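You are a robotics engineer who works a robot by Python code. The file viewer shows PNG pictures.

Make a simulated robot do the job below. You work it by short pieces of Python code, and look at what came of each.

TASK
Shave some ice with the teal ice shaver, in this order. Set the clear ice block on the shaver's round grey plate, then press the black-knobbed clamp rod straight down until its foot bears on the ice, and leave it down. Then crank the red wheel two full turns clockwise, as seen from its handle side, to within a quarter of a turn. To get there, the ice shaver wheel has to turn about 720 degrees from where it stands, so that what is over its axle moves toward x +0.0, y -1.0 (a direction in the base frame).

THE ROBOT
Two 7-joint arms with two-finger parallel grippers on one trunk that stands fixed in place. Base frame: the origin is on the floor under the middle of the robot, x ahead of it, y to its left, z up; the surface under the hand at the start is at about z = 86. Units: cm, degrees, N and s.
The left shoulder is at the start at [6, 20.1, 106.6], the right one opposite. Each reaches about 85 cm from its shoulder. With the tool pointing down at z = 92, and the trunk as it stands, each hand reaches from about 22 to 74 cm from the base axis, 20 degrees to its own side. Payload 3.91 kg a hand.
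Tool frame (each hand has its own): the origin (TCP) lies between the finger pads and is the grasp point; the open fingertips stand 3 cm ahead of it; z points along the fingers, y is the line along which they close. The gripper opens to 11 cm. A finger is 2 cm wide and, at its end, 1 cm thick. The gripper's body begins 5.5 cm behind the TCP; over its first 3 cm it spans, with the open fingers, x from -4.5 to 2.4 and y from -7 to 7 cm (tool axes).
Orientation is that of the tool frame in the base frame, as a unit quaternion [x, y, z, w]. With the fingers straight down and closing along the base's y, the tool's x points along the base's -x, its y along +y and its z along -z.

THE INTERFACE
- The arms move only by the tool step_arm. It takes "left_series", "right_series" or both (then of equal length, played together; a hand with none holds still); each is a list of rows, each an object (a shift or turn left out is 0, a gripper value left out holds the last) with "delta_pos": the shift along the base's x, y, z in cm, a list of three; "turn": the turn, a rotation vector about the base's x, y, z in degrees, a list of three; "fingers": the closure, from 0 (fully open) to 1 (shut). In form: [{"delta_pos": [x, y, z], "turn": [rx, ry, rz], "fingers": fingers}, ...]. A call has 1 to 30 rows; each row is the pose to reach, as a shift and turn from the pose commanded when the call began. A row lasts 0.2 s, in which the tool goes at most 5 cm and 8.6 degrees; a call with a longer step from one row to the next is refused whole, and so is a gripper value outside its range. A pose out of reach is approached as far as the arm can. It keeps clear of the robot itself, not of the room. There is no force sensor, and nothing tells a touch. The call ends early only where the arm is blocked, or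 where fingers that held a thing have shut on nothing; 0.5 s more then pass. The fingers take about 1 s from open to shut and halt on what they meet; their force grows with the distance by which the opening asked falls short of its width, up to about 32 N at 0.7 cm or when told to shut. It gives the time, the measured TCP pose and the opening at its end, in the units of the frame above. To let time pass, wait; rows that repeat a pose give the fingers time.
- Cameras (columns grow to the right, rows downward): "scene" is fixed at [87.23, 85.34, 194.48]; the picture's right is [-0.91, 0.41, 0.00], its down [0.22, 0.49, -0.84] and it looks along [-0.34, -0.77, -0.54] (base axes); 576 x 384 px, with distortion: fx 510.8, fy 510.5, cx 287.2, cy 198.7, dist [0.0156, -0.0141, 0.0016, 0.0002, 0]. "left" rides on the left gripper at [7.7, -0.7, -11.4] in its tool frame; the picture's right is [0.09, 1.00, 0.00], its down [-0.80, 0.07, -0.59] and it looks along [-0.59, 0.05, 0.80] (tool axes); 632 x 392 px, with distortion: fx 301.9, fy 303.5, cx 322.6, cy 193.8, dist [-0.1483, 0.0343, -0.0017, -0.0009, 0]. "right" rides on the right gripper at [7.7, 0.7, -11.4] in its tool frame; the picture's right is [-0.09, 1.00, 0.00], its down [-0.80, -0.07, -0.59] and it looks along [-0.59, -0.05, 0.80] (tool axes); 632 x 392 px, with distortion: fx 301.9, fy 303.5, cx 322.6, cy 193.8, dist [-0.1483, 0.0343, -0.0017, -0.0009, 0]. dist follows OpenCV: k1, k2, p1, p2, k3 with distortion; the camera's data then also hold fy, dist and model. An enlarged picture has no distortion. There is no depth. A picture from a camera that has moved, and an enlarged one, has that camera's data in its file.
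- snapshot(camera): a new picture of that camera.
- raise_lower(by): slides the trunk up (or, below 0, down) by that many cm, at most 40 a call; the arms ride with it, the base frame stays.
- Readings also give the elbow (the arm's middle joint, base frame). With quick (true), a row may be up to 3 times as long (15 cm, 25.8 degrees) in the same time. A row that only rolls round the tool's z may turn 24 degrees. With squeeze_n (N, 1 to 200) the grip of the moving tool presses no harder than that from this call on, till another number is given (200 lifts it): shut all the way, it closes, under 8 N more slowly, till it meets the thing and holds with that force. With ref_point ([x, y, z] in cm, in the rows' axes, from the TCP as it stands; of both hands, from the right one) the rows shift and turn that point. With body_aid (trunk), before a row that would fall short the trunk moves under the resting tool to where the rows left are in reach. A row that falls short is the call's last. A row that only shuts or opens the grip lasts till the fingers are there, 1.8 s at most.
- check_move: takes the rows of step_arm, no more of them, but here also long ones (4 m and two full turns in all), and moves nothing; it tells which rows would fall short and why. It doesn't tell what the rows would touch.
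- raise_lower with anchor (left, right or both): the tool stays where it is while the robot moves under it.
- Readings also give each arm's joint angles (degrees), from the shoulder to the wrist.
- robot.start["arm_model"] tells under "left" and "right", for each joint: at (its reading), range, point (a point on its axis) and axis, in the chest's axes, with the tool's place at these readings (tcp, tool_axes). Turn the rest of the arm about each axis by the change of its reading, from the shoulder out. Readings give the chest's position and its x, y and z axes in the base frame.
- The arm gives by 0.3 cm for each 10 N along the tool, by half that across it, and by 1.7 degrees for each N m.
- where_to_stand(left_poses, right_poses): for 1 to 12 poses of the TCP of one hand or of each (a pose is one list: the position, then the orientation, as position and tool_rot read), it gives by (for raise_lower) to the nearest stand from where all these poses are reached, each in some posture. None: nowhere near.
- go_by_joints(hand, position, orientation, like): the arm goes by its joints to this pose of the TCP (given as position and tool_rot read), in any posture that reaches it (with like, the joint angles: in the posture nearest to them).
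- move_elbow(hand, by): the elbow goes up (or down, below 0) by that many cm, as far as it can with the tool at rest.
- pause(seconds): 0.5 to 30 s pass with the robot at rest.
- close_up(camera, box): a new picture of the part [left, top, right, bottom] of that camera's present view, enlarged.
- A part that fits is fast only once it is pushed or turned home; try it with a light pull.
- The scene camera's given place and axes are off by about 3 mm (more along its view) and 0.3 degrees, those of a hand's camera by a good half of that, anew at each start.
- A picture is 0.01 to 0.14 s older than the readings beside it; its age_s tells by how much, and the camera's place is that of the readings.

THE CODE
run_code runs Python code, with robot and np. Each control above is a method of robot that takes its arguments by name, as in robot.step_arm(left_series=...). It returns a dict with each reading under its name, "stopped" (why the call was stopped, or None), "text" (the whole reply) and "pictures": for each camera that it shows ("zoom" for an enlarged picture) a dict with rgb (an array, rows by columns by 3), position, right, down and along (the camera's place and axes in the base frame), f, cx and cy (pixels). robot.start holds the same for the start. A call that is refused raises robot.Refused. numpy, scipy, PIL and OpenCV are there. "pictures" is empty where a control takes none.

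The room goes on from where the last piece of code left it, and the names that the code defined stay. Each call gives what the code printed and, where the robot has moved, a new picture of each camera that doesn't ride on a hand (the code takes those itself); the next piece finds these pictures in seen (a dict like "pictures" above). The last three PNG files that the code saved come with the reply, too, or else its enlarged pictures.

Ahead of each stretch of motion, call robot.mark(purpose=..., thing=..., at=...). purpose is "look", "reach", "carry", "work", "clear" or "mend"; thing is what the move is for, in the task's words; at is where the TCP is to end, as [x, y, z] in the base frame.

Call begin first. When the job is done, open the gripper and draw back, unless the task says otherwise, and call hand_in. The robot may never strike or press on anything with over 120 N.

Request:
begin()

```text
The code runs in /workdir/runs/start0.
clock: 0.0
left_position: [42.02, 20.02, 121.48]
left_tool_rot: [0.0, 1.0, 0.001, -0.001]
left_finger_gap: 11.0
left_joint angles: [-19.6, 11.3, -1.1, 78.5, -18.9, 96.4, 17.4]
left_elbow: [11.96, 29.25, 138.39]
right_position: [42.01, -20.17, 121.46]
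right_tool_rot: [0.0, 1.0, 0.0, -0.001]
right_finger_gap: 10.98
right_joint angles: [-18.0, 11.3, 0.9, 78.5, -19.2, 96.6, 17.7]
right_elbow: [12.12, -29.56, 138.44]
trunk travel left (down, up): [-51.0, 8.0]
chest position: [0.27, -0.11, 106.66]
chest axes: [[1.0, 0.0, -0.0015], [0.0, 1.0, 0.0], [0.0015, 0.0, 1.0]]
at 0 s; pictures: scene
```

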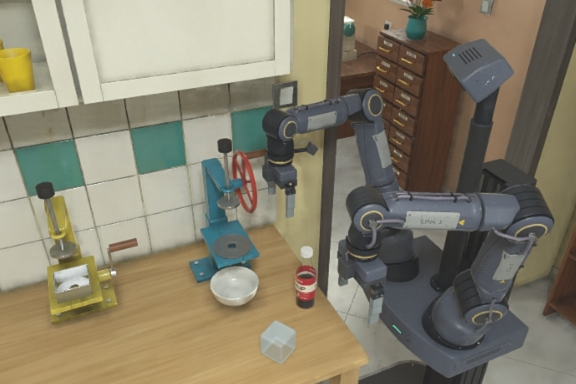

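```python
from PIL import Image
import json
print({k:v for k,v in robot.start.items() if k not in('pictures',)})
def save(p,name,scale=1):
    im=Image.fromarray(np.asarray(p['rgb']).astype(np.uint8))
    if scale!=1: im=im.resize((int(im.width*scale),int(im.height*scale)),Image.LANCZOS)
    im.save(name)
r=robot.close_up(camera='scene',box=[150,125,330,325]); z1=r['pictures']['zoom']; save(z1,'a.png')
print({k:v for k,v in z1.items() if k!='rgb'}, z1['rgb'].shape)
L0=robot.snapshot(camera='left')['pictures']['left']; R0=robot.snapshot(camera='right')['pictures']['right']
save(L0,'b.png',1.5);save(R0,'c.png',1.5)
print({k:v for k,v in L0.items() if k!='rgb'});print({k:v for k,v in R0.items() if k!='rgb'})
```

```text
{'stopped': None, 'text': 'clock: 0.0\nleft_position: [42.02, 20.02, 121.48]\nleft_tool_rot: [0.0, 1.0, 0.001, -0.001]\nleft_finger_gap: 11.0\nleft_joint angles: [-19.6, 11.3, -1.1, 78.5, -18.9, 96.4, 17.4]\nleft_elbow: [11.96, 29.25, 138.39]\nright_position: [42.01, -20.17, 121.46]\nright_tool_rot: [0.0, 1.0, 0.0, -0.001]\nright_finger_gap: 10.98\nright_joint angles: [-18.0, 11.3, 0.9, 78.5, -19.2, 96.6, 17.7]\nright_elbow: [12.12, -29.56, 138.44]\ntrunk travel left (down, up): [-51.0, 8.0]\nchest position: [0.27, -0.11, 106.66]\nchest axes: [[1.0, 0.0, -0.0015], [0.0, 1.0, 0.0], [0.0015, 0.0, 1.0]]', 'clock': 0.0, 'left_position': [42.02, 20.02, 121.48], 'left_tool_rot': [0.0, 1.0, 0.001, -0.001], 'left_finger_gap': 11.0, 'left_joint angles': [-19.6, 11.3, -1.1, 78.5, -18.9, 96.4, 17.4], 'left_elbow': [11.96, 29.25, 138.39], 'right_position': [42.01, -20.17, 121.46], 'right_tool_rot': [0.0, 1.0, 0.0, -0.001], 'right_finger_gap': 10.98, 'right_joint angles': [-18.0, 11.3, 0.9, 78.5, -19.2, 96.6, 17.7], 'right_elbow': [12.12, -29.56, 138.44], 'trunk travel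 left (down, up)': [-51.0, 8.0], 'chest position': [0.27, -0.11, 106.66], 'chest axes': [[1.0, 0.0, -0.0015], [0.0, 1.0, 0.0], [0.0015, 0.0, 1.0]], 'arm_model': {'left': {'at': [-19.61, 11.34, -1.13, 78.47, -18.88, 96.41, 17.39], 'range': [[-129.0, 129.0], [-84.0, 118.0], [-147.0, 147.0], [2.0, 152.0], [-164.0, 164.0], [-115.0, 115.0], [-172.0, 172.0]], 'point': [[5.86, 14.62, -15.09], [5.84, 20.14, 0.03], [7.71, 22.92, 9.6], [12.05, 29.41, 31.94], [21.52, 26.45, 33.07], [41.64, 20.15, 35.48], [41.65, 20.15, 28.48]], 'axis': [[-0.0014, 0.3429, 0.9394], [0.3361, 0.8849, -0.3225], [-0.1838, -0.2743, -0.944], [0.3179, 0.8921, -0.3211], [-0.9481, 0.297, -0.1134], [0.2989, 0.9543, 0.0005], [-0.0018, 0.0, 1.0]], 'slides': [False, False, False, False, False, False, False], 'tcp': [41.67, 20.14, 14.97], 'tool_axes': [[-1.0, 0.0, -0.0018], [0.0, 1.0, 0.0], [0.0018, 0.0, -1.0]]}, 'right': {'at': [-18.0, 11.29, 0.9, 78.46, -19.23, 96.58, 17.72], 'range': [[-129.0, 129.0], [-84.0, 118.0], [-147.0, 147.0], [2.0, 152.0], [-164.0, 164.0], [-115.0, 115.0], [-172.0, 172.0]], 'point': [[5.86, -14.62, -15.09], [5.84, -20.14, 0.03], [7.72, -22.97, 9.59], [12.09, -29.58, 31.88], [21.54, -26.56, 33.04], [41.61, -20.14, 35.51], [41.62, -20.14, 28.51]], 'axis': [[0.0014, 0.3429, -0.9394], [-0.3095, 0.8934, 0.3256], [0.1848, -0.2794, 0.9422], [-0.3241, 0.8878, 0.3268], [0.946, 0.3025, 0.1165], [-0.3045, 0.9525, -0.0003], [0.0019, 0.0003, -1.0]], 'slides': [False, False, False, False, False, False, False], 'tcp': [41.65, -20.14, 15.01], 'tool_axes': [[-1.0, -0.0001, -0.0019], [-0.0001, 1.0, 0.0003], [0.0019, 0.0003, -1.0]]}}}
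{'position': array([ 87.23,  85.34, 194.48]), 'right': array([-0.9124,  0.4093,  0.    ]), 'down': array([ 0.2217,  0.4944, -0.8405]), 'along': array([-0.344 , -0.7669, -0.5418]), 'f': 981.4, 'cx': 378.5, 'cy': 141.7, 'age_s': 0.064} (384, 576, 3)
{'position': array([ 34.29,  19.65, 133.02]), 'right': array([-8.840e-02,  9.961e-01,  5.000e-04]), 'down': array([0.8022, 0.0709, 0.5928]), 'along': array([ 0.5904,  0.0528, -0.8054]), 'f': 301.9, 'cx': 322.6, 'cy': 193.8, 'fy': 303.5, 'dist': array([-0.1483,  0.0343, -0.0017, -0.0009,  0.    ]), 'model': 'radial', 'age_s': 0.044}
{'position': array([ 34.27, -19.54, 132.92]), 'right': array([ 8.720e-02,  9.962e-01, -2.000e-04]), 'down': array([ 0.8017, -0.07  ,  0.5936]), 'along': array([ 0.5913, -0.0519, -0.8047]), 'f': 301.9, 'cx': 322.6, 'cy': 193.8, 'fy': 303.5, 'dist': array([-0.1483,  0.0343, -0.0017, -0.0009,  0.    ]), 'model': 'radial', 'age_s': 0.049}
at 0 s; pictures: a.png, b.png, c.png
```

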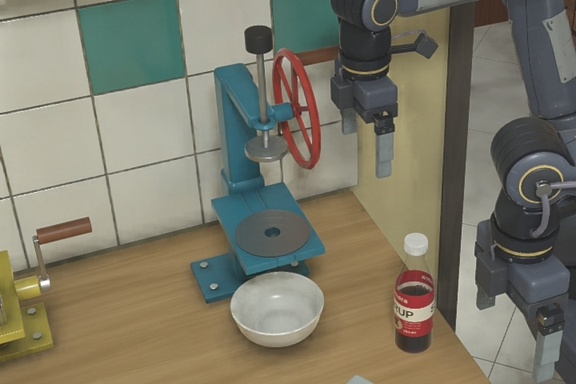

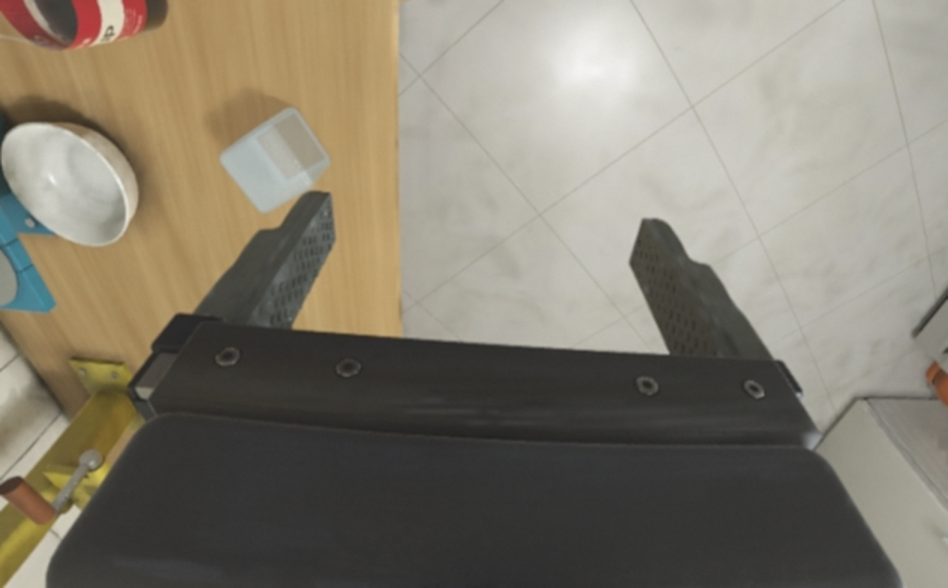

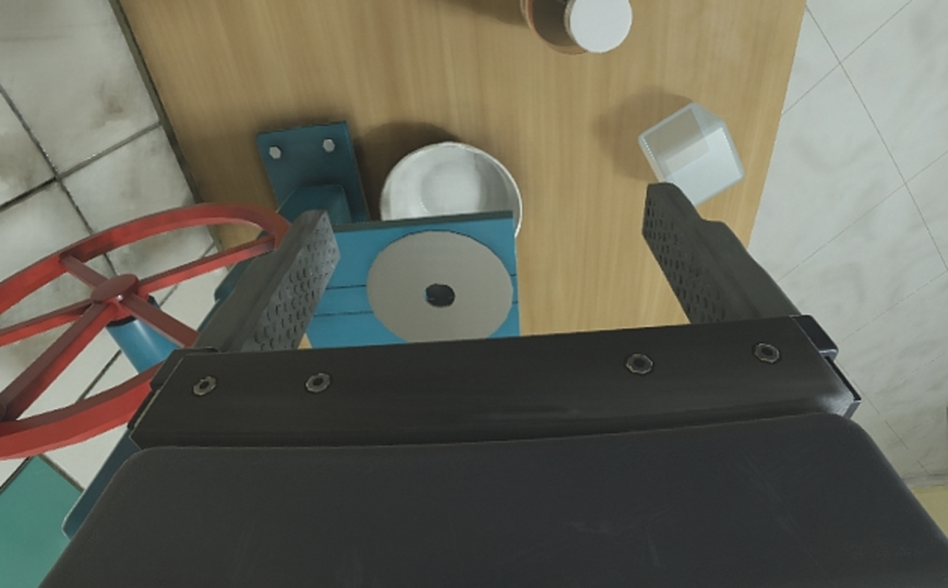

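```python
import cv2
from scipy.spatial.transform import Rotation as Rot
def ray(p,u,v):
    fy=p.get('fy',p['f'])
    if 'dist' in p and p['dist'] is not None:
        K=np.array([[p['f'],0,p['cx']],[0,fy,p['cy']],[0,0,1.]])
        x,y=cv2.undistortPointsIter(np.array([[[u,v]]],float),K,np.array(p['dist'],float),None,None,(cv2.TERM_CRITERIA_COUNT|cv2.TERM_CRITERIA_EPS,100,1e-9))[0,0]
    else: x=(u-p['cx'])/p['f']; y=(v-p['cy'])/fy
    d=np.array(p['along'])+x*np.array(p['right'])+y*np.array(p['down'])
    return np.array(p['position'],float),d/np.linalg.norm(d)
def onplane(p,u,v,val,ax=2):
    o,d=ray(p,u,v); return o+d*(val-o[ax])/d[ax]
def tri(*obs):
    A=np.zeros((3,3));b=np.zeros(3);rs=[ray(*o) for o in obs]
    for o,d in rs:
        M=np.eye(3)-np.outer(d,d);A+=M;b+=M@o
    X=np.linalg.solve(A,b)
    return X.round(2),[round(float(np.linalg.norm(np.cross(X-o,d))),2) for o,d in rs]
def proj(p,X):
    X=np.atleast_2d(np.array(X,float))-np.array(p['position'])
    z=X@np.array(p['along']);x=X@np.array(p['right'])/z;y=X@np.array(p['down'])/z
    if 'dist' in p and p['dist'] is not None:
        k1,k2,p1,p2,k3=p['dist'];r2=x*x+y*y;k=1+k1*r2+k2*r2**2+k3*r2**3
        x,y=x*k+2*p1*x*y+p2*(r2+2*x*x),y*k+p1*(r2+2*y*y)+2*p2*x*y
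    return np.c_[x*p['f']+p['cx'],y*p.get('fy',p['f'])+p['cy']]
def zoom(cam,box,name,scale=2):
    z=robot.close_up(camera=cam,box=box)['pictures']['zoom']; save(z,name,scale); return z
zA=zoom('scene',[185,130,305,210],'a.png')
zB=zoom('scene',[175,195,295,275],'b.png')
zC=zoom('scene',[230,305,326,369],'c.png')
```

```text
at 0 s; pictures: a.png, b.png, c.png
```

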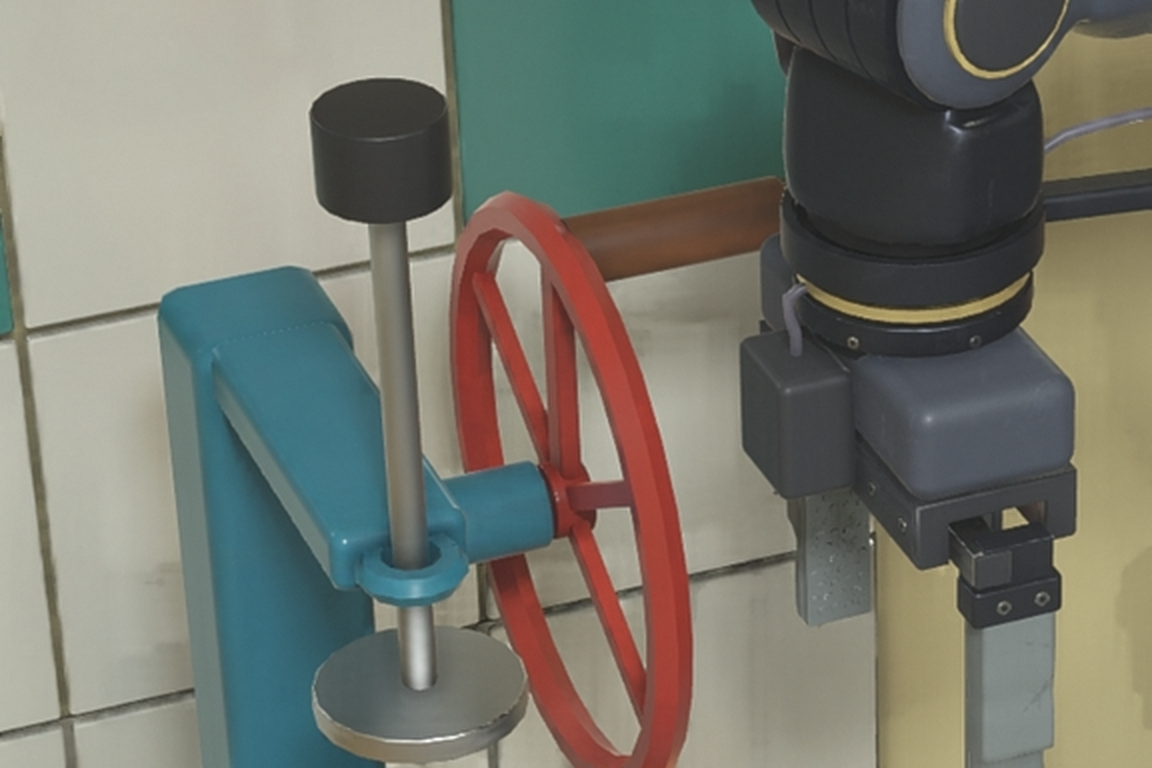

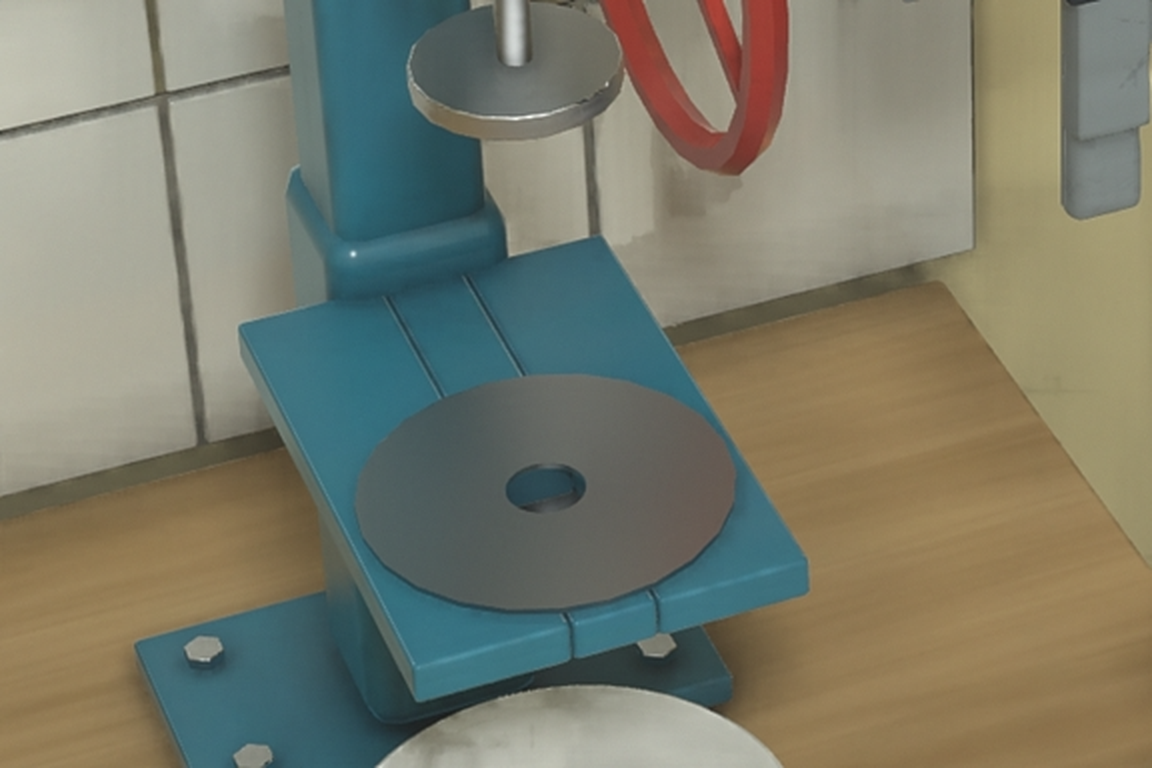

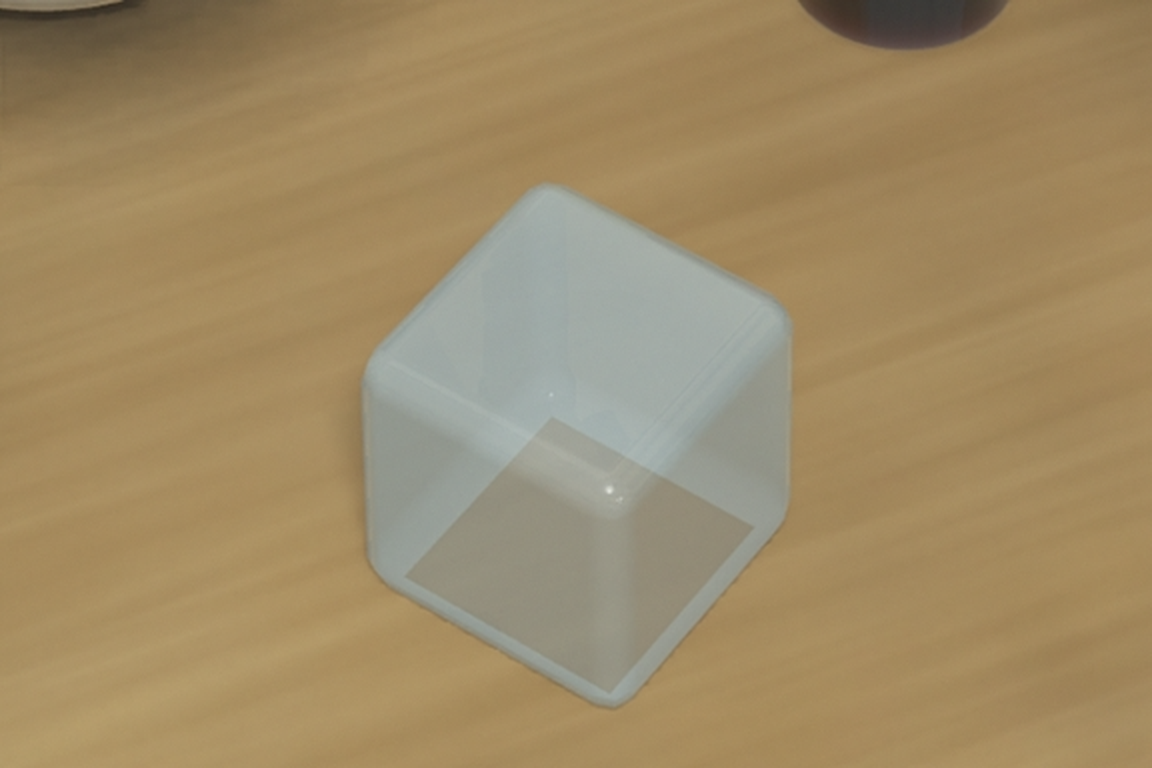

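```python
zD=zoom('right',[400,50,529,130+20],'a.png',1.5)
zE=zoom('left',[120,60,249,150],'b.png',1.5)
zF=zoom('right',[0,90,360,330],'c.png',2)
print(zD['rgb'].shape,zF['rgb'].shape)
print('hole',tri((zB,545/2,487/2),(R0,440/1.5,294/1.5)))
for nm,(u,v) in dict(a=(552,417),b=(755,527),c=(610,692),d=(404,577)).items(): print(nm,onplane(zC,u/2,v/2,86).round(2))
```

```text
(389, 632, 3) (389, 632, 3)
hole (array([ 54.78, -24.81, 105.25]), [0.16, 0.16])
a [50.35 -4.36 86.  ]
b [47.45  0.44 86.  ]
c [52.24  3.29 86.  ]
d [55.15 -1.48 86.  ]
at 0 s; pictures: a.png, b.png, c.png
```

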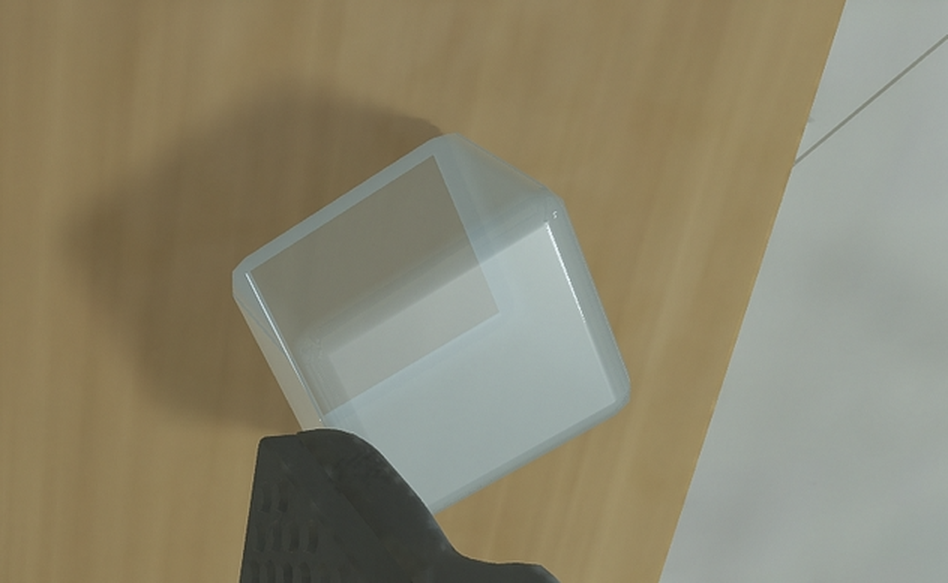

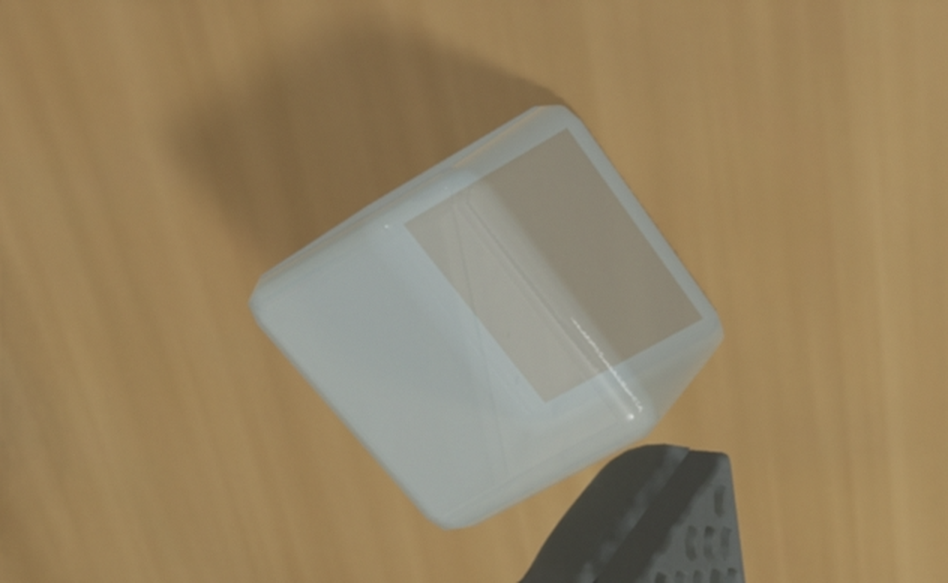

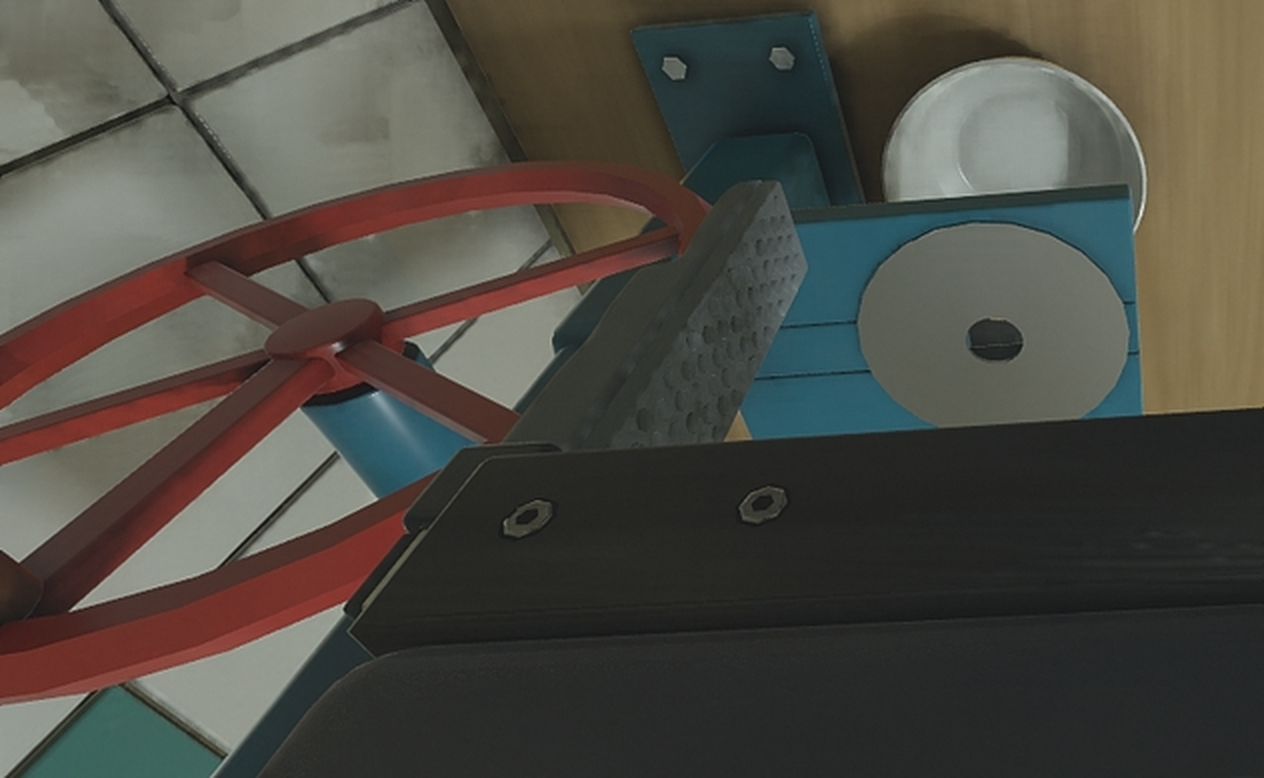

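```python
s=1.5
print('a',tri((zC,552/2,417/2),(zD,245/s,272/s),(zE,404/s,224/s)))
print('b',tri((zC,755/2,527/2),(zD,434/s,155/s),(zE,568/s,128/s)))
print('c',tri((zC,610/2,692/2),(zD,500/s,313/s),(zE,702/s,319/s)))
print('d',tri((zC,404/2,577/2),(zE,546/s,403/s)))
print('top b',tri((zC,775/2,305/2),(zD,552/s,212/s),(zE,460/s,190/s)))
print('top c',tri((zC,610/2,480/2),(zD,618/s,400/s),(zE,632/s,425/s)))
print('top a',tri((zC,548/2,190/2),(zE,258/s,303/s)))
print('top d',tri((zC,378/2,358/2),(zE,450/s,522/s)))
print('plate corner',tri((zB,807/2,560/2),(zF,1130/2,198/2)))
print('hole',tri((zB,545/2,487/2),(zF,995/2,339/2)))
print('bolt',tri((zB,657/2,643/2),(zF,782/2,58/2)))
for uv in [(240,328),(600,237),(807,560),(413,670)]: print(onplane(zB,uv[0]/2,uv[1]/2,105).round(2))
for uv in [(356,500),(736,480),(545,374),(545,608)]: print('disc',onplane(zB,uv[0]/2,uv[1]/2,105.25).round(2))
print('hub',tri((zA,580/2,497/2),(zF,323/2,328/2)))
print('rod foot top',onplane(zA,419/2,685/2,-24.8,1).round(2),'knob top',onplane(zA,379/2,111/2,-24.8,1).round(2),'knob bottom',onplane(zA,384/2,190/2,-24.8,1).round(2),'guide',onplane(zA,410/2,560/2,-24.8,1).round(2))
print('knob lr',onplane(zA,310/2,115/2,-24.8,1).round(2),onplane(zA,447/2,110/2,-24.8,1).round(2))
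print('foot lr',onplane(zA,312/2,695/2,-24.8,1).round(2),onplane(zA,527/2,685/2,-24.8,1).round(2))
print('wall',onplane(zB,930/2,283/2,86).round(2),onplane(zB,10/2,515/2,86).round(2))
S0=robot.start['pictures']['scene']
print('bottle base',onplane(S0,305.5,302,86).round(2),'cap',tri((S0,306.5,250),(R0,598/1.5,19/1.5)))
print('table corner',onplane(S0,367,359,86))
```

```text
a (array([50.43, -3.96, 86.03]), [0.28, 0.26, 0.4])
b (array([47.52,  0.94, 86.2 ]), [0.28, 0.29, 0.35])
c (array([52.3 ,  3.82, 86.28]), [0.27, 0.27, 0.32])
d (array([55.29, -0.68, 86.65]), [0.23, 0.23])
top b (array([47.14,  1.06, 93.22]), [0.29, 0.23, 0.32])
top c (array([52.37,  4.07, 93.23]), [0.3, 0.31, 0.37])
top a (array([50.35, -4.02, 93.36]), [0.23, 0.23])
top d (array([55.64, -0.75, 93.55]), [0.33, 0.33])
plate corner (array([ 48.89, -18.85, 105.01]), [0.13, 0.13])
hole (array([ 54.8 , -24.79, 105.28]), [0.15, 0.15])
bolt (array([ 47.77, -36.78,  87.83]), [0.15, 0.15])
[ 60.76 -36.69 105.  ]
[ 49.   -36.76 105.  ]
[ 48.96 -18.99 105.  ]
[ 60.84 -18.96 105.  ]
disc [ 60.1  -26.69 105.25]
disc [ 49.61 -23.03 105.25]
disc [ 53.04 -30.27 105.25]
disc [ 56.66 -19.73 105.25]
hub (array([ 44.94, -39.5 , 115.96]), [0.03, 0.03])
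rod foot top [ 54.88 -24.8  120.32] knob top [ 54.81 -24.8  137.97] knob bottom [ 54.84 -24.8  135.69] guide [ 54.87 -24.8  124.39]
knob lr [ 56.65 -24.8  138.23] [ 52.99 -24.8  137.62]
foot lr [ 57.94 -24.8  120.8 ] [ 51.75 -24.8  119.48]
wall [ 30.48 -54.7   86.  ] [ 65.7  -55.06  86.  ]
bottle base [ 36.64 -14.11  86.  ] cap (array([ 36.81, -13.69, 106.06]), [0.15, 0.15])
table corner [31.05858594 11.42043652 86.        ]
at 0 s; pictures: none, as the robot has not moved
```

```python
zG=zoom('scene',[195,145,300,215],'a.png',2)
zH=zoom('right',[0,120,200,330],'b.png',2)
for x in (45.5,46,46.5):
    print(x,[onplane(zA,u/2,v/2,x,0).round(1) for u,v in [(507,193),(451,320),(690,600),(620,320),(580,250)]])
```

```text
45.5 [array([ 45.5, -43.3, 124.9]), array([ 45.5, -50. , 117.1]), array([ 45.5, -28.3, 118.7]), array([ 45.5, -33.4, 125.4]), array([ 45.5, -36.6, 126.1])]
46 [array([ 46. , -41.7, 125.7]), array([ 46. , -48.3, 118. ]), array([ 46. , -27. , 119.6]), array([ 46. , -31.9, 126.3]), array([ 46. , -35.2, 127. ])]
46.5 [array([ 46.5, -40.2, 126.6]), array([ 46.5, -46.7, 118.9]), array([ 46.5, -25.6, 120.5]), array([ 46.5, -30.5, 127.1]), array([ 46.5, -33.7, 127.8])]
at 0 s; pictures: a.png, b.png
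```

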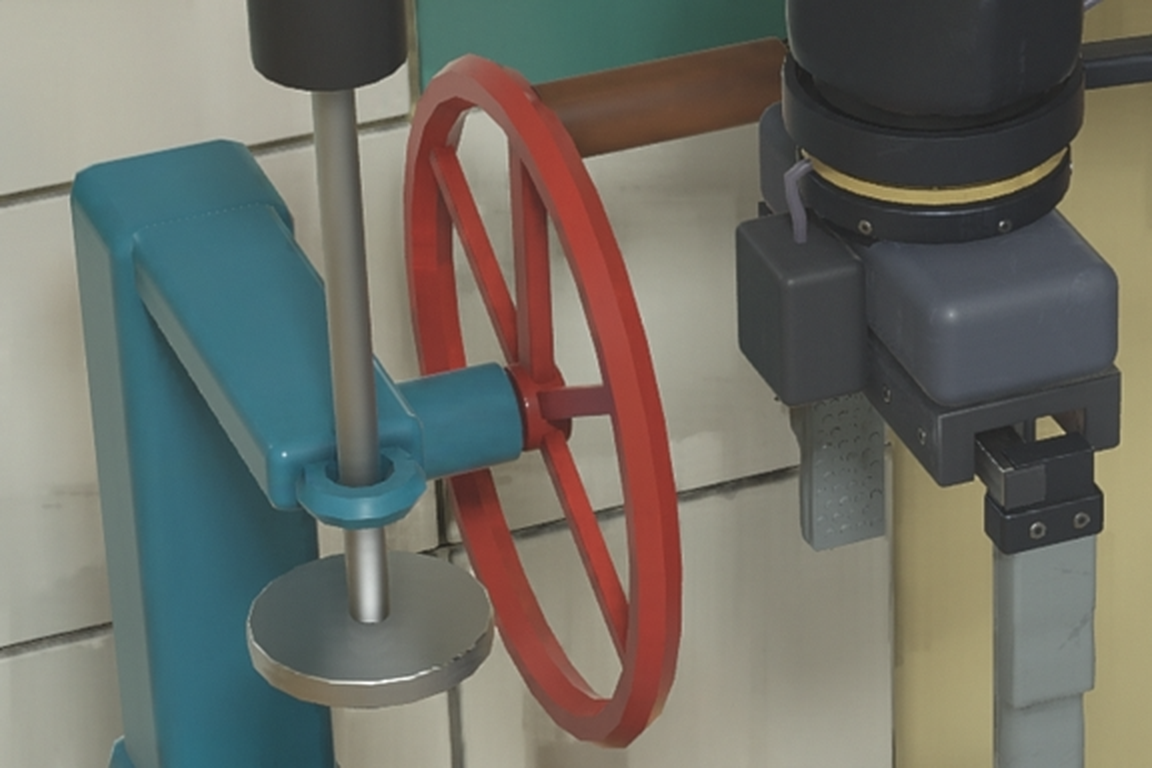

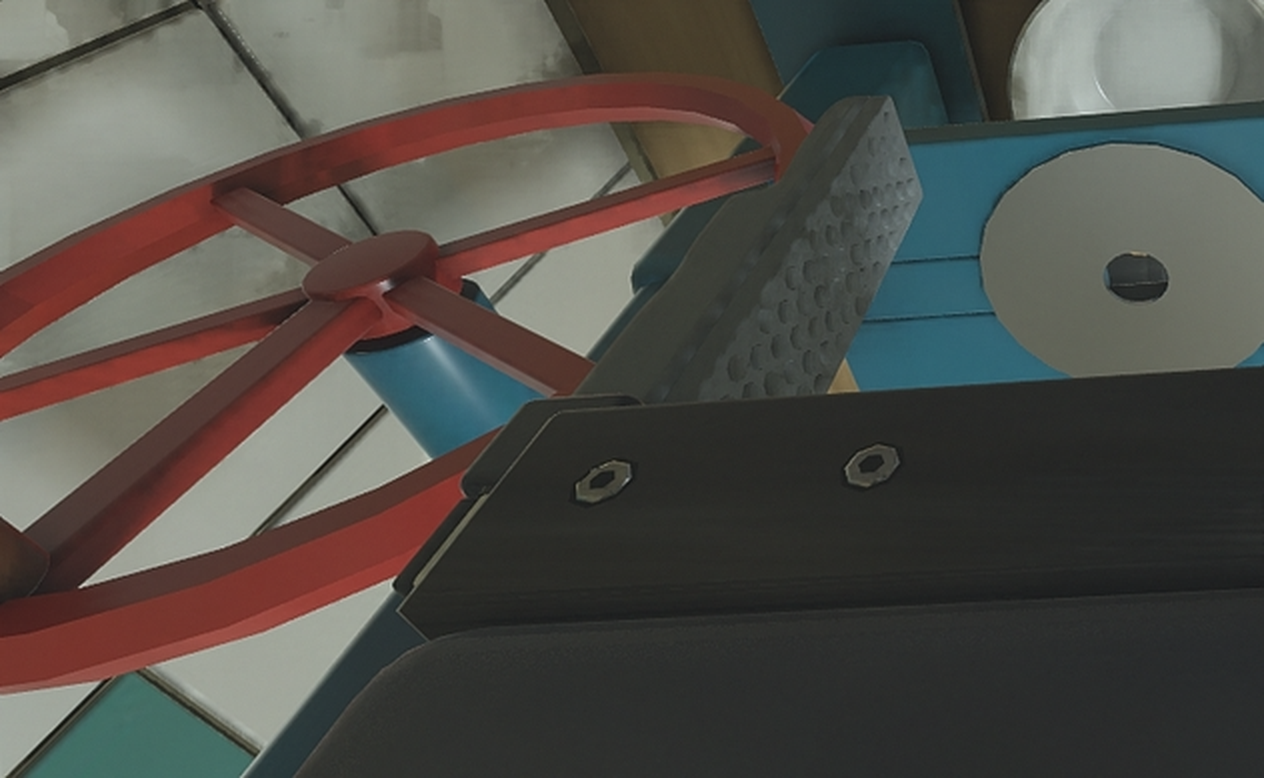

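```python
print('hub',tri((zG,553/2,404/2),(zH,369/2,265/2)))
for x in (45.0,45.3,45.6):
    P=np.array([onplane(zH,u/2,v/2,x,0) for u,v in [(0,272),(200,180),(400,113),(600,74),(700,76),(780,100),(0,634),(130,615),(270,565),(400,503),(480,455)]])
    A=np.c_[2*P[:,1],2*P[:,2],np.ones(len(P))];b=P[:,1]**2+P[:,2]**2
    c=np.linalg.lstsq(A,b,rcond=None)[0];R=np.sqrt(c[2]+c[0]**2+c[1]**2)
    print(x,c[:2].round(2),R.round(2),(np.hypot(P[:,1]-c[0],P[:,2]-c[1])-R).round(1))
    print('  spoke',onplane(zH,35/2,540/2,x,0).round(2),onplane(zH,322/2,302/2,x,0).round(2),'handle',onplane(zH,0/2,565/2,x,0).round(2))
for y in (-39,-39.5,-40):
    print([onplane(zG,u/2,v/2,y,1).round(2) for u,v in [(560,122),(780,78),(660,60),(675,140)]])
print('column',[onplane(zG,u/2,v/2,124.5).round(1) for u,v in [(75,175),(235,140),(135,240),(290,205),(275,450),(420,420)]])
```

```text
hub (array([ 44.96, -39.49, 115.96]), [0.05, 0.05])
45.0 [-39.77 115.73] 9.55 [ 0.1 -0.1 -0.1  0.1 -0.   0.  -0.1  0.2  0.1 -0.  -0.2]
  spoke [ 45.   -39.5  123.34] [ 45.   -39.62 117.26] handle [ 45.   -39.57 123.8 ]
45.3 [-40.34 115.25] 9.82 [ 0.1 -0.1 -0.1  0.1 -0.   0.  -0.1  0.2  0.1 -0.  -0.3]
  spoke [ 45.3  -40.05 123.07] [ 45.3  -40.18 116.82] handle [ 45.3  -40.13 123.55]
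45.6 [-40.9  114.77] 10.09 [ 0.1 -0.1 -0.1  0.1 -0.   0.  -0.1  0.2  0.1 -0.  -0.3]
  spoke [ 45.6  -40.61 122.8 ] [ 45.6  -40.74 116.38] handle [ 45.6  -40.69 123.29]
[array([ 44.51, -39.  , 124.75]), array([ 38.23, -39.  , 124.72]), array([ 41.63, -39.  , 125.98]), array([ 41.29, -39.  , 123.51])]
[array([ 44.33, -39.5 , 124.47]), array([ 38.04, -39.5 , 124.44]), array([ 41.45, -39.5 , 125.71]), array([ 41.11, -39.5 , 123.22])]
[array([ 44.16, -40.  , 124.19]), array([ 37.84, -40.  , 124.16]), array([ 41.27, -40.  , 125.43]), array([ 40.92, -40.  , 122.94])]
column [array([ 56.9, -41.9, 124.5]), array([ 52.5, -42. , 124.5]), array([ 56.5, -37.9, 124.5]), array([ 52.3, -38. , 124.5]), array([ 56.4, -26.6, 124.5]), array([ 52.8, -26.5, 124.5])]
at 0 s; pictures: none, as the robot has not moved
```

```python
print('tile cross',tri((zA,487/2,625/2),(zF,175/2,97/2)))
print('foot rim front top/bottom',onplane(zB,530/2,120/2,120.3).round(2),onplane(zB,531/2,139/2,-21.7,1).round(2))
for y in (-20,-25,-35): print('cab',onplane(S0,290,73,y,1).round(1),onplane(S0,82,103,y,1).round(1))
from scipy.interpolate import CubicSpline, PchipInterpolator
from scipy.spatial.transform import Slerp
R0q=Rot.from_quat([0,1,0,0])
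def side(yaw,tilt): return Rot.from_euler('z',yaw,degrees=True)*Rot.from_euler('y',-(90-tilt),degrees=True)*R0q
def crankR(p,t): return Rot.from_euler('x',-t,degrees=True)*Rot.from_euler('y',-p,degrees=True)*R0q
cmd={h:[np.array(robot.start[h+'_position'],float),Rot.from_quat(robot.start[h+'_tool_rot']),0.0] for h in('left','right')}
def plan(start,wps,vmax=3.5,wmax=7.0,nmin=3):
    W=[list(start)]
    for w in wps:
        W.append([np.array(w[0],float),w[1] if w[1] is not None else W[-1][1],w[2] if w[2] is not None else W[-1][2]])
    d=[max(np.linalg.norm(b[0]-a[0])/vmax,np.degrees((b[1]*a[1].inv()).magnitude())/wmax,1e-3) for a,b in zip(W,W[1:])]
    t=np.r_[0,np.cumsum(d)];T=t[-1]
    ps=PchipInterpolator(t,np.array([w[0] for w in W]));sl=Slerp(t,Rot.concatenate([w[1] for w in W]))
    n=max(nmin,int(np.ceil(T+2.2)))
    v=np.minimum(1,np.minimum(np.arange(1,n+1),np.arange(n,0,-1))/3.0);s=np.clip(np.cumsum(v)/v.sum()*T,0,T)
    return [[ps(x),sl(x),float(np.interp(x,t,[w[2] for w in W]))] for x in s]
def rows(start,path,fingers=True):
    out=[]
    for p,R,f in path:
        r={'delta_pos':[float(x) for x in (p-start[0])],'turn':[float(x) for x in (R*start[1].inv()).as_rotvec(degrees=True)]}
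        if fingers: r['fingers']=float(np.clip(f,0,1))
        out.append(r)
    return out
def steps(start,path):
    P=[start]+path
    return len(path),round(max(np.linalg.norm(b[0]-a[0]) for a,b in zip(P,P[1:])),2),round(max(np.degrees((b[1]*a[1].inv()).magnitude()) for a,b in zip(P,P[1:])),2)
def go(h,path,fingers=True,**kw):
    r=robot.step_arm(**{h+'_series':rows(cmd[h],path,fingers)},**kw)
    cmd[h]=[path[-1][0].copy(),path[-1][1],path[-1][2]]
    e=(Rot.from_quat(r[h+'_tool_rot'])*cmd[h][1].inv()).as_rotvec(degrees=True)
    print('stopped',r['stopped'],'| t',r['clock'],'pos',r[h+'_position'],'err',(np.array(r[h+'_position'])-cmd[h][0]).round(2),e.round(1),'gap',r[h+'_finger_gap'],'\n  q',r[h+'_joint angles'],'elbow',r[h+'_elbow'],'chest',r['chest position'])
    if r['stopped']: print(r['text'])
    return r
Rc=crankR(30,40);print(Rc.as_matrix().T.round(2))
H0=np.array([41,-39.5,124.4]);preH=H0-6*Rc.apply([0,0,1]);print(preH)
pR=plan(cmd['right'],[([39.3,-27,126.5],crankR(15,20),0.25),(preH,Rc,0.45)]);print(steps(cmd['right'],pR))
print(robot.check_move(right_series=rows(cmd['right'],pR))['text'])
C=np.array([41,-39.5,115.9])
circ=[[C+8.5*np.array([0,-np.sin(a),np.cos(a)]),Rc,0.45] for a in np.radians(np.arange(0,361,24))]
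print(robot.check_move(right_series=rows(cmd['right'],pR+circ))['text'])
Ri=side(-59,35);print(Ri.as_matrix().T.round(2))
```

```text
tile cross (array([ 43.11, -55.75, 101.26]), [0.05, 0.05])
foot rim front top/bottom [ 55.42 -21.88 120.3 ] [ 55.49 -21.7  119.81]
cab [ 39.3 -20.  154.7] [ 85.2 -20.  154.9]
cab [ 37.  -25.  152.8] [ 85.1 -25.  153.1]
cab [ 32.4 -35.  149. ] [ 84.9 -35.  149.3]
[[-0.87 -0.32 -0.38]
 [ 0.    0.77 -0.64]
 [ 0.5  -0.56 -0.66]]
[ 38.         -36.1599776  128.38048369]
(10, np.float64(2.44), np.float64(6.25))
every row is in reach
every row is in reach
[[-0.3   0.49 -0.82]
 [ 0.86  0.52  0.  ]
 [ 0.42 -0.7  -0.57]]
at 0 s; pictures: scene
```

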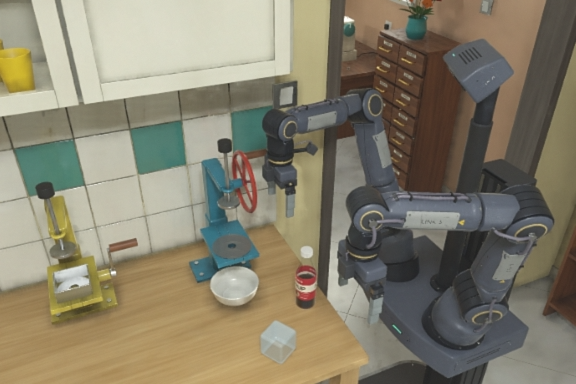

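```python
robot.mark(purpose='reach',thing="red wheel's handle",at=[float(x) for x in preH])
r=go('right',pR)
R1=robot.snapshot(camera='right')['pictures']['right'];save(R1,'a.png',2)
zI=zoom('scene',[195,125,315,215],'b.png',2)
```

```text
stopped None | t 3.0 pos [38.03, -36.27, 128.39] err [ 0.03 -0.11  0.01] [-0.  -0.1 -0.1] gap 6.2 
  q [-19.7, -14.1, 0.3, 100.2, -63.0, 79.4, 6.6] elbow [-1.7, -33.83, 136.53] chest [0.22, -0.13, 106.66]
at 3 s; pictures: scene, a.png, b.png
```

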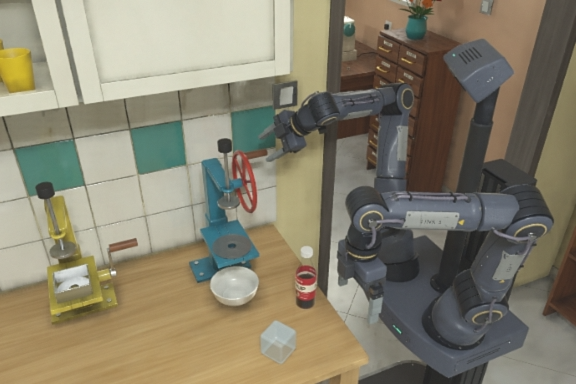

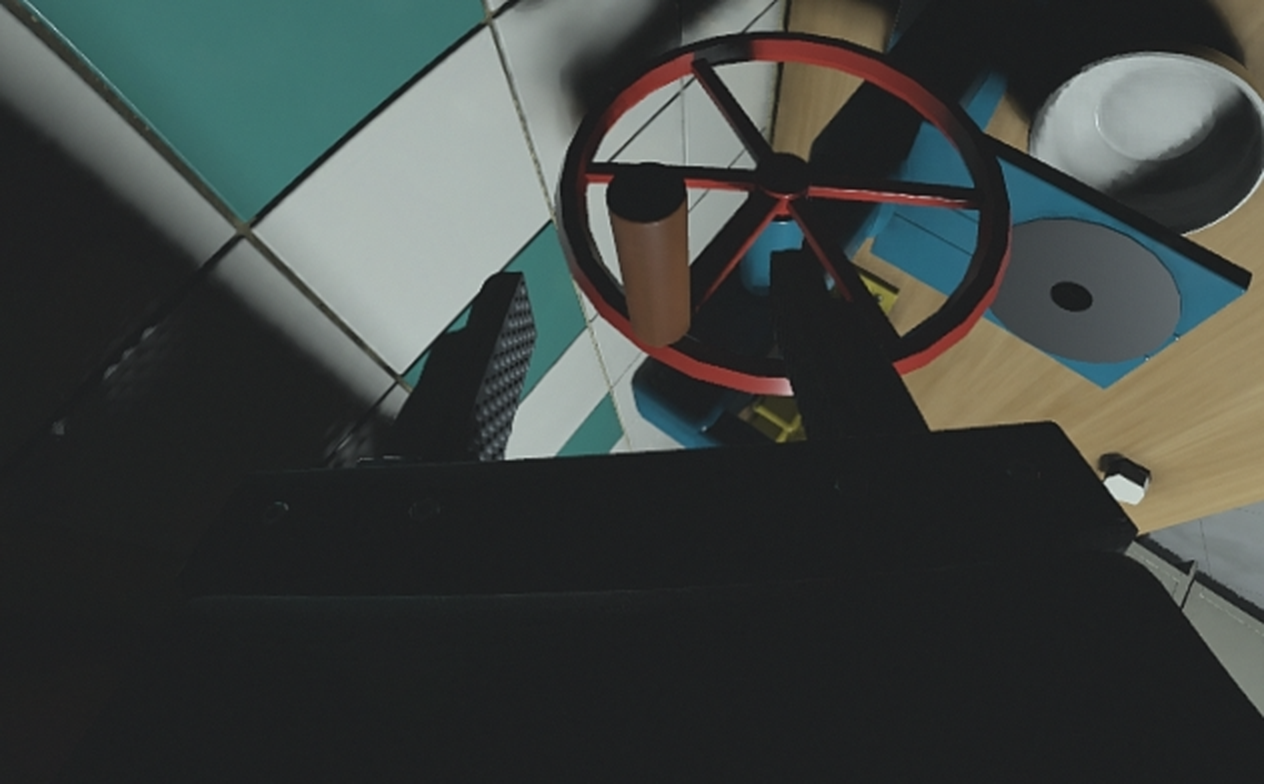

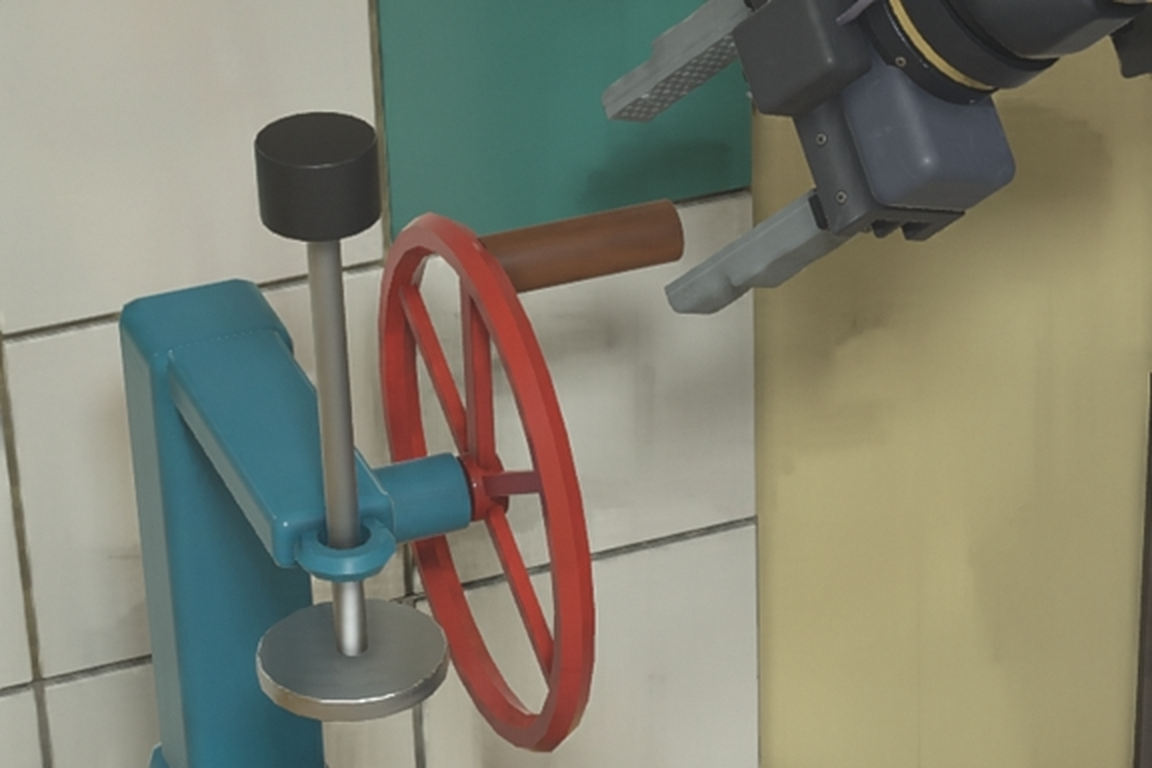

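```python
print('hub',tri((zG,553/2,404/2),(zH,369/2,265/2),(R1,783/2,173/2)))
print('handle end',tri((zI,676/2,229/2),(R1,646/2,192/2)))
print('hole',tri((zB,545/2,487/2),(zF,995/2,339/2),(R1,1071/2,296/2)))
hd=np.array([np.cos(np.radians(-59)),np.sin(np.radians(-59)),0]);zt=Ri.apply([0,0,1])
G=np.array([51.35,-0.05,90.0])-0.3*hd
preG=G-9*zt
pL=plan(cmd['left'],[([44,14,107],side(-34,58),0),(preG,Ri,0)]);print(steps(cmd['left'],pL),preG)
Pl=np.array([54.8,-24.8,109.1])-0.3*hd
print(robot.check_move(left_series=rows(cmd['left'],pL+[[G,Ri,0],[G+[0,-3,20],Ri,0],[Pl,Ri,0],[Pl-10*hd,Ri,0],[Pl-10*hd+[0,0,33],Ri,0],[Pl+[0,0,33],Ri,0]]))['text'])
```

```text
hub (array([ 44.94, -39.41, 115.97]), [0.03, 0.09, 0.09])
handle end (array([ 37.93, -39.25, 124.59]), [0.03, 0.03])
hole (array([ 54.78, -24.81, 105.21]), [0.19, 0.12, 0.08])
(14, np.float64(2.99), np.float64(6.69)) [47.39843815  6.52650331 95.16218793]
left hand would fall short: row 20 (row 20: joint 4 at its end (1 is at the shoulder); short by 5.7 cm and 0.0 degrees; no clear posture reaches the last pose from here; it does with the tool turned by [-26.0, -15.0, 0.0] degrees about the base axes; with body_aid the robot looks for a place from which the rows are in reach)
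at 3 s; pictures: scene
```

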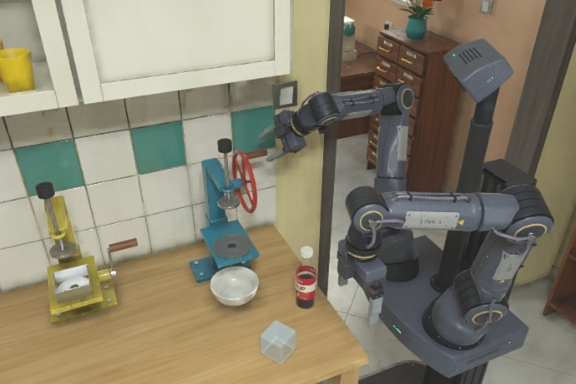

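```python
robot.mark(purpose='reach',thing='clear ice block',at=[float(x) for x in G])
r=go('left',pL)
L1=robot.snapshot(camera='left')['pictures']['left']
def overlay(p,pts,name,scale=2,gamma=1.0):
    im=np.asarray(p['rgb']).astype(float)/255
    im=(255*im**gamma).astype(np.uint8)
    im=cv2.resize(im,None,fx=scale,fy=scale,interpolation=cv2.INTER_CUBIC)
    if len(pts):
        for u,v in proj(p,pts):
            if abs(u)<5000 and abs(v)<5000: cv2.circle(im,(int(round(u*scale)),int(round(v*scale))),3,(255,0,255),-1)
    Image.fromarray(im).save(name)
icepts=[[50.43,-3.96,86.15],[47.52,.94,86.15],[52.3,3.82,86.15],[55.2,-1.08,86.15]]
overlay(L1,icepts,'a.png')
zJ=zoom('scene',[220,270,388,382],'b.png',2)
```

```text
stopped None | t 6.7 pos [47.25, 6.68, 95.15] err [-0.15  0.15 -0.01] [-0.2 -0.2  0.2] gap 11.0 
  q [38.5, 43.1, 46.5, 120.1, 29.4, 2.9, -100.6] elbow [24.28, 42.3, 125.2] chest [0.24, -0.11, 106.66]
at 7 s; pictures: scene, a.png, b.png
```

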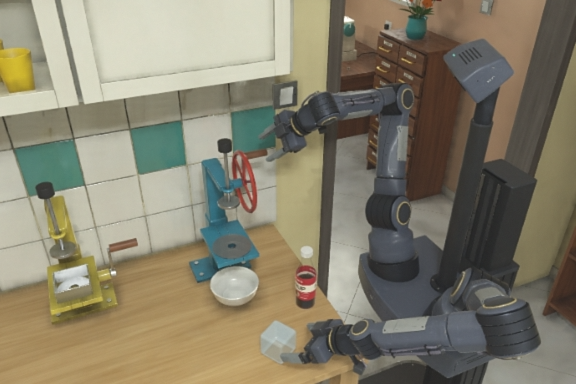

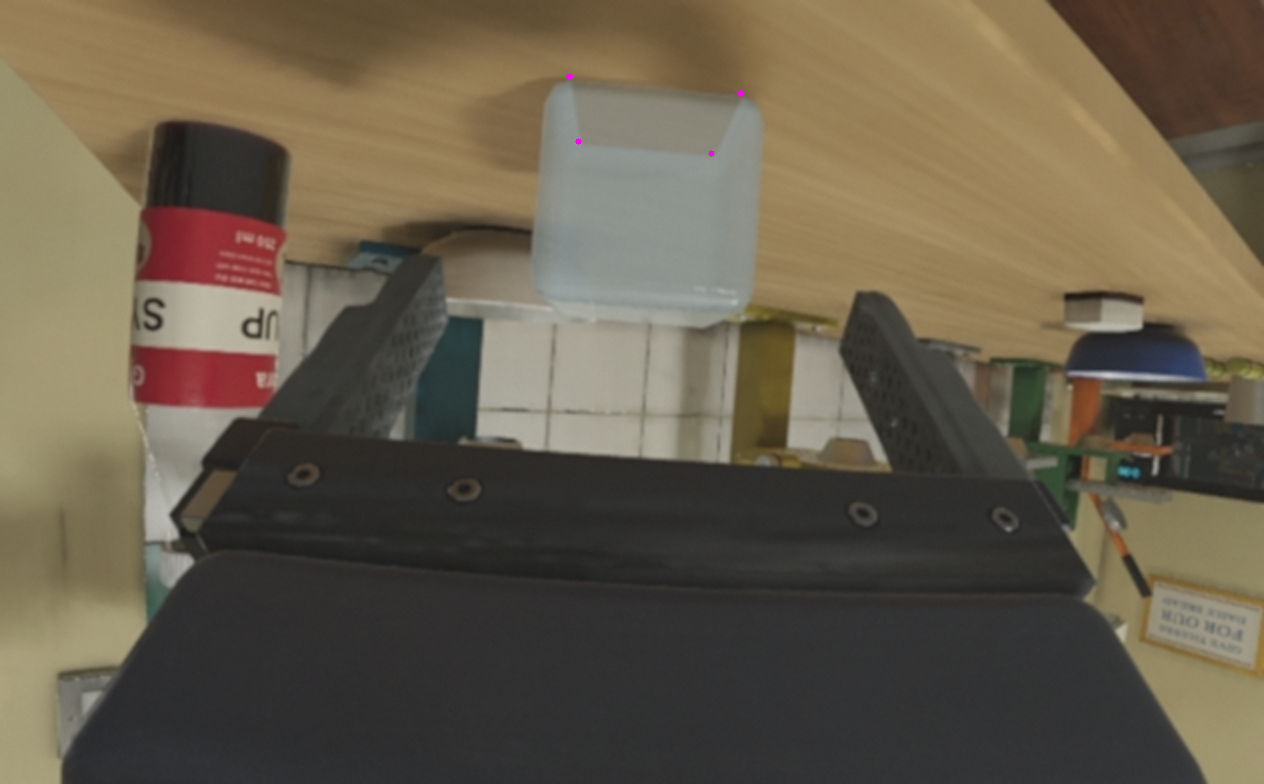

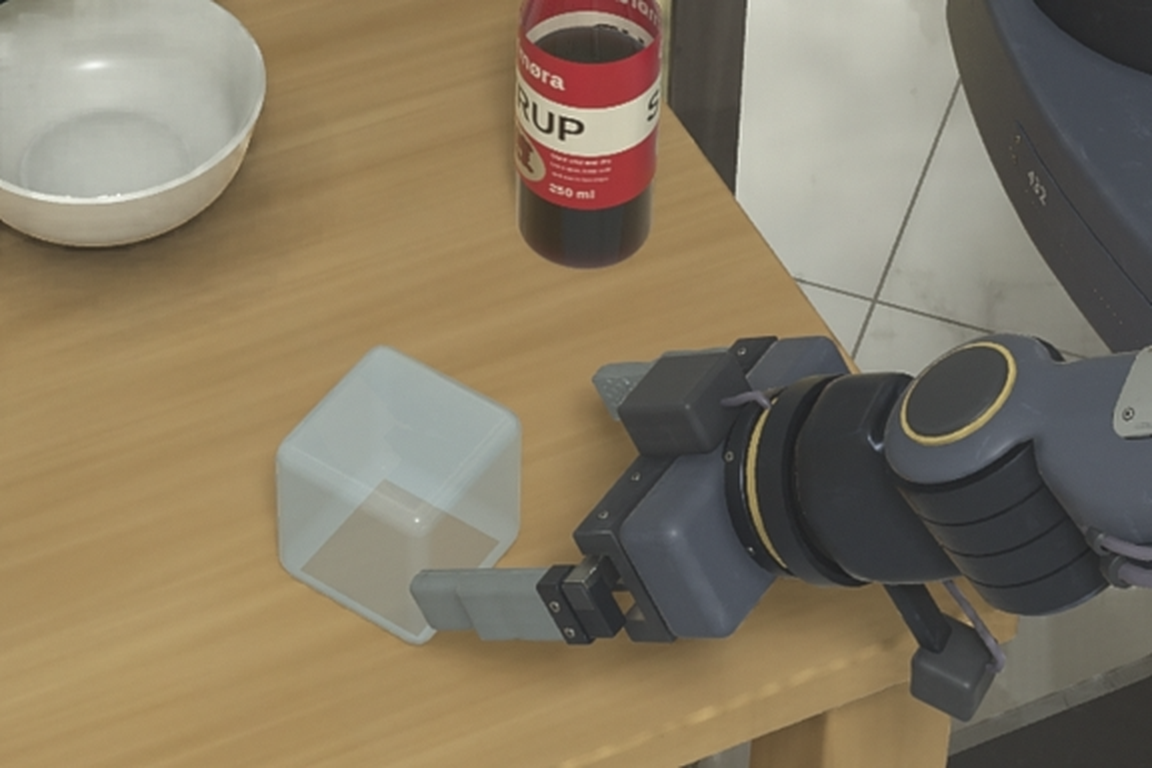

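```python
p=plan(cmd['left'],[(G,Ri,0.1)],vmax=2.2)
p+=[[G,Ri,1.0]]
r=go('left',p)
L2=robot.snapshot(camera='left')['pictures']['left'];overlay(L2,icepts,'a.png')
zJ=zoom('scene',[220,270,388,382],'b.png',2)
```

```text
stopped None | t 9.6 pos [51.08, 0.12, 89.92] err [-0.12 -0.09 -0.08] [-0.1  0.2  0. ] gap 7.18 
  q [26.6, 57.7, 41.4, 110.6, 27.1, -5.2, -100.3] elbow [31.64, 38.5, 119.01] chest [0.27, -0.14, 106.66]
at 10 s; pictures: scene, a.png, b.png
```

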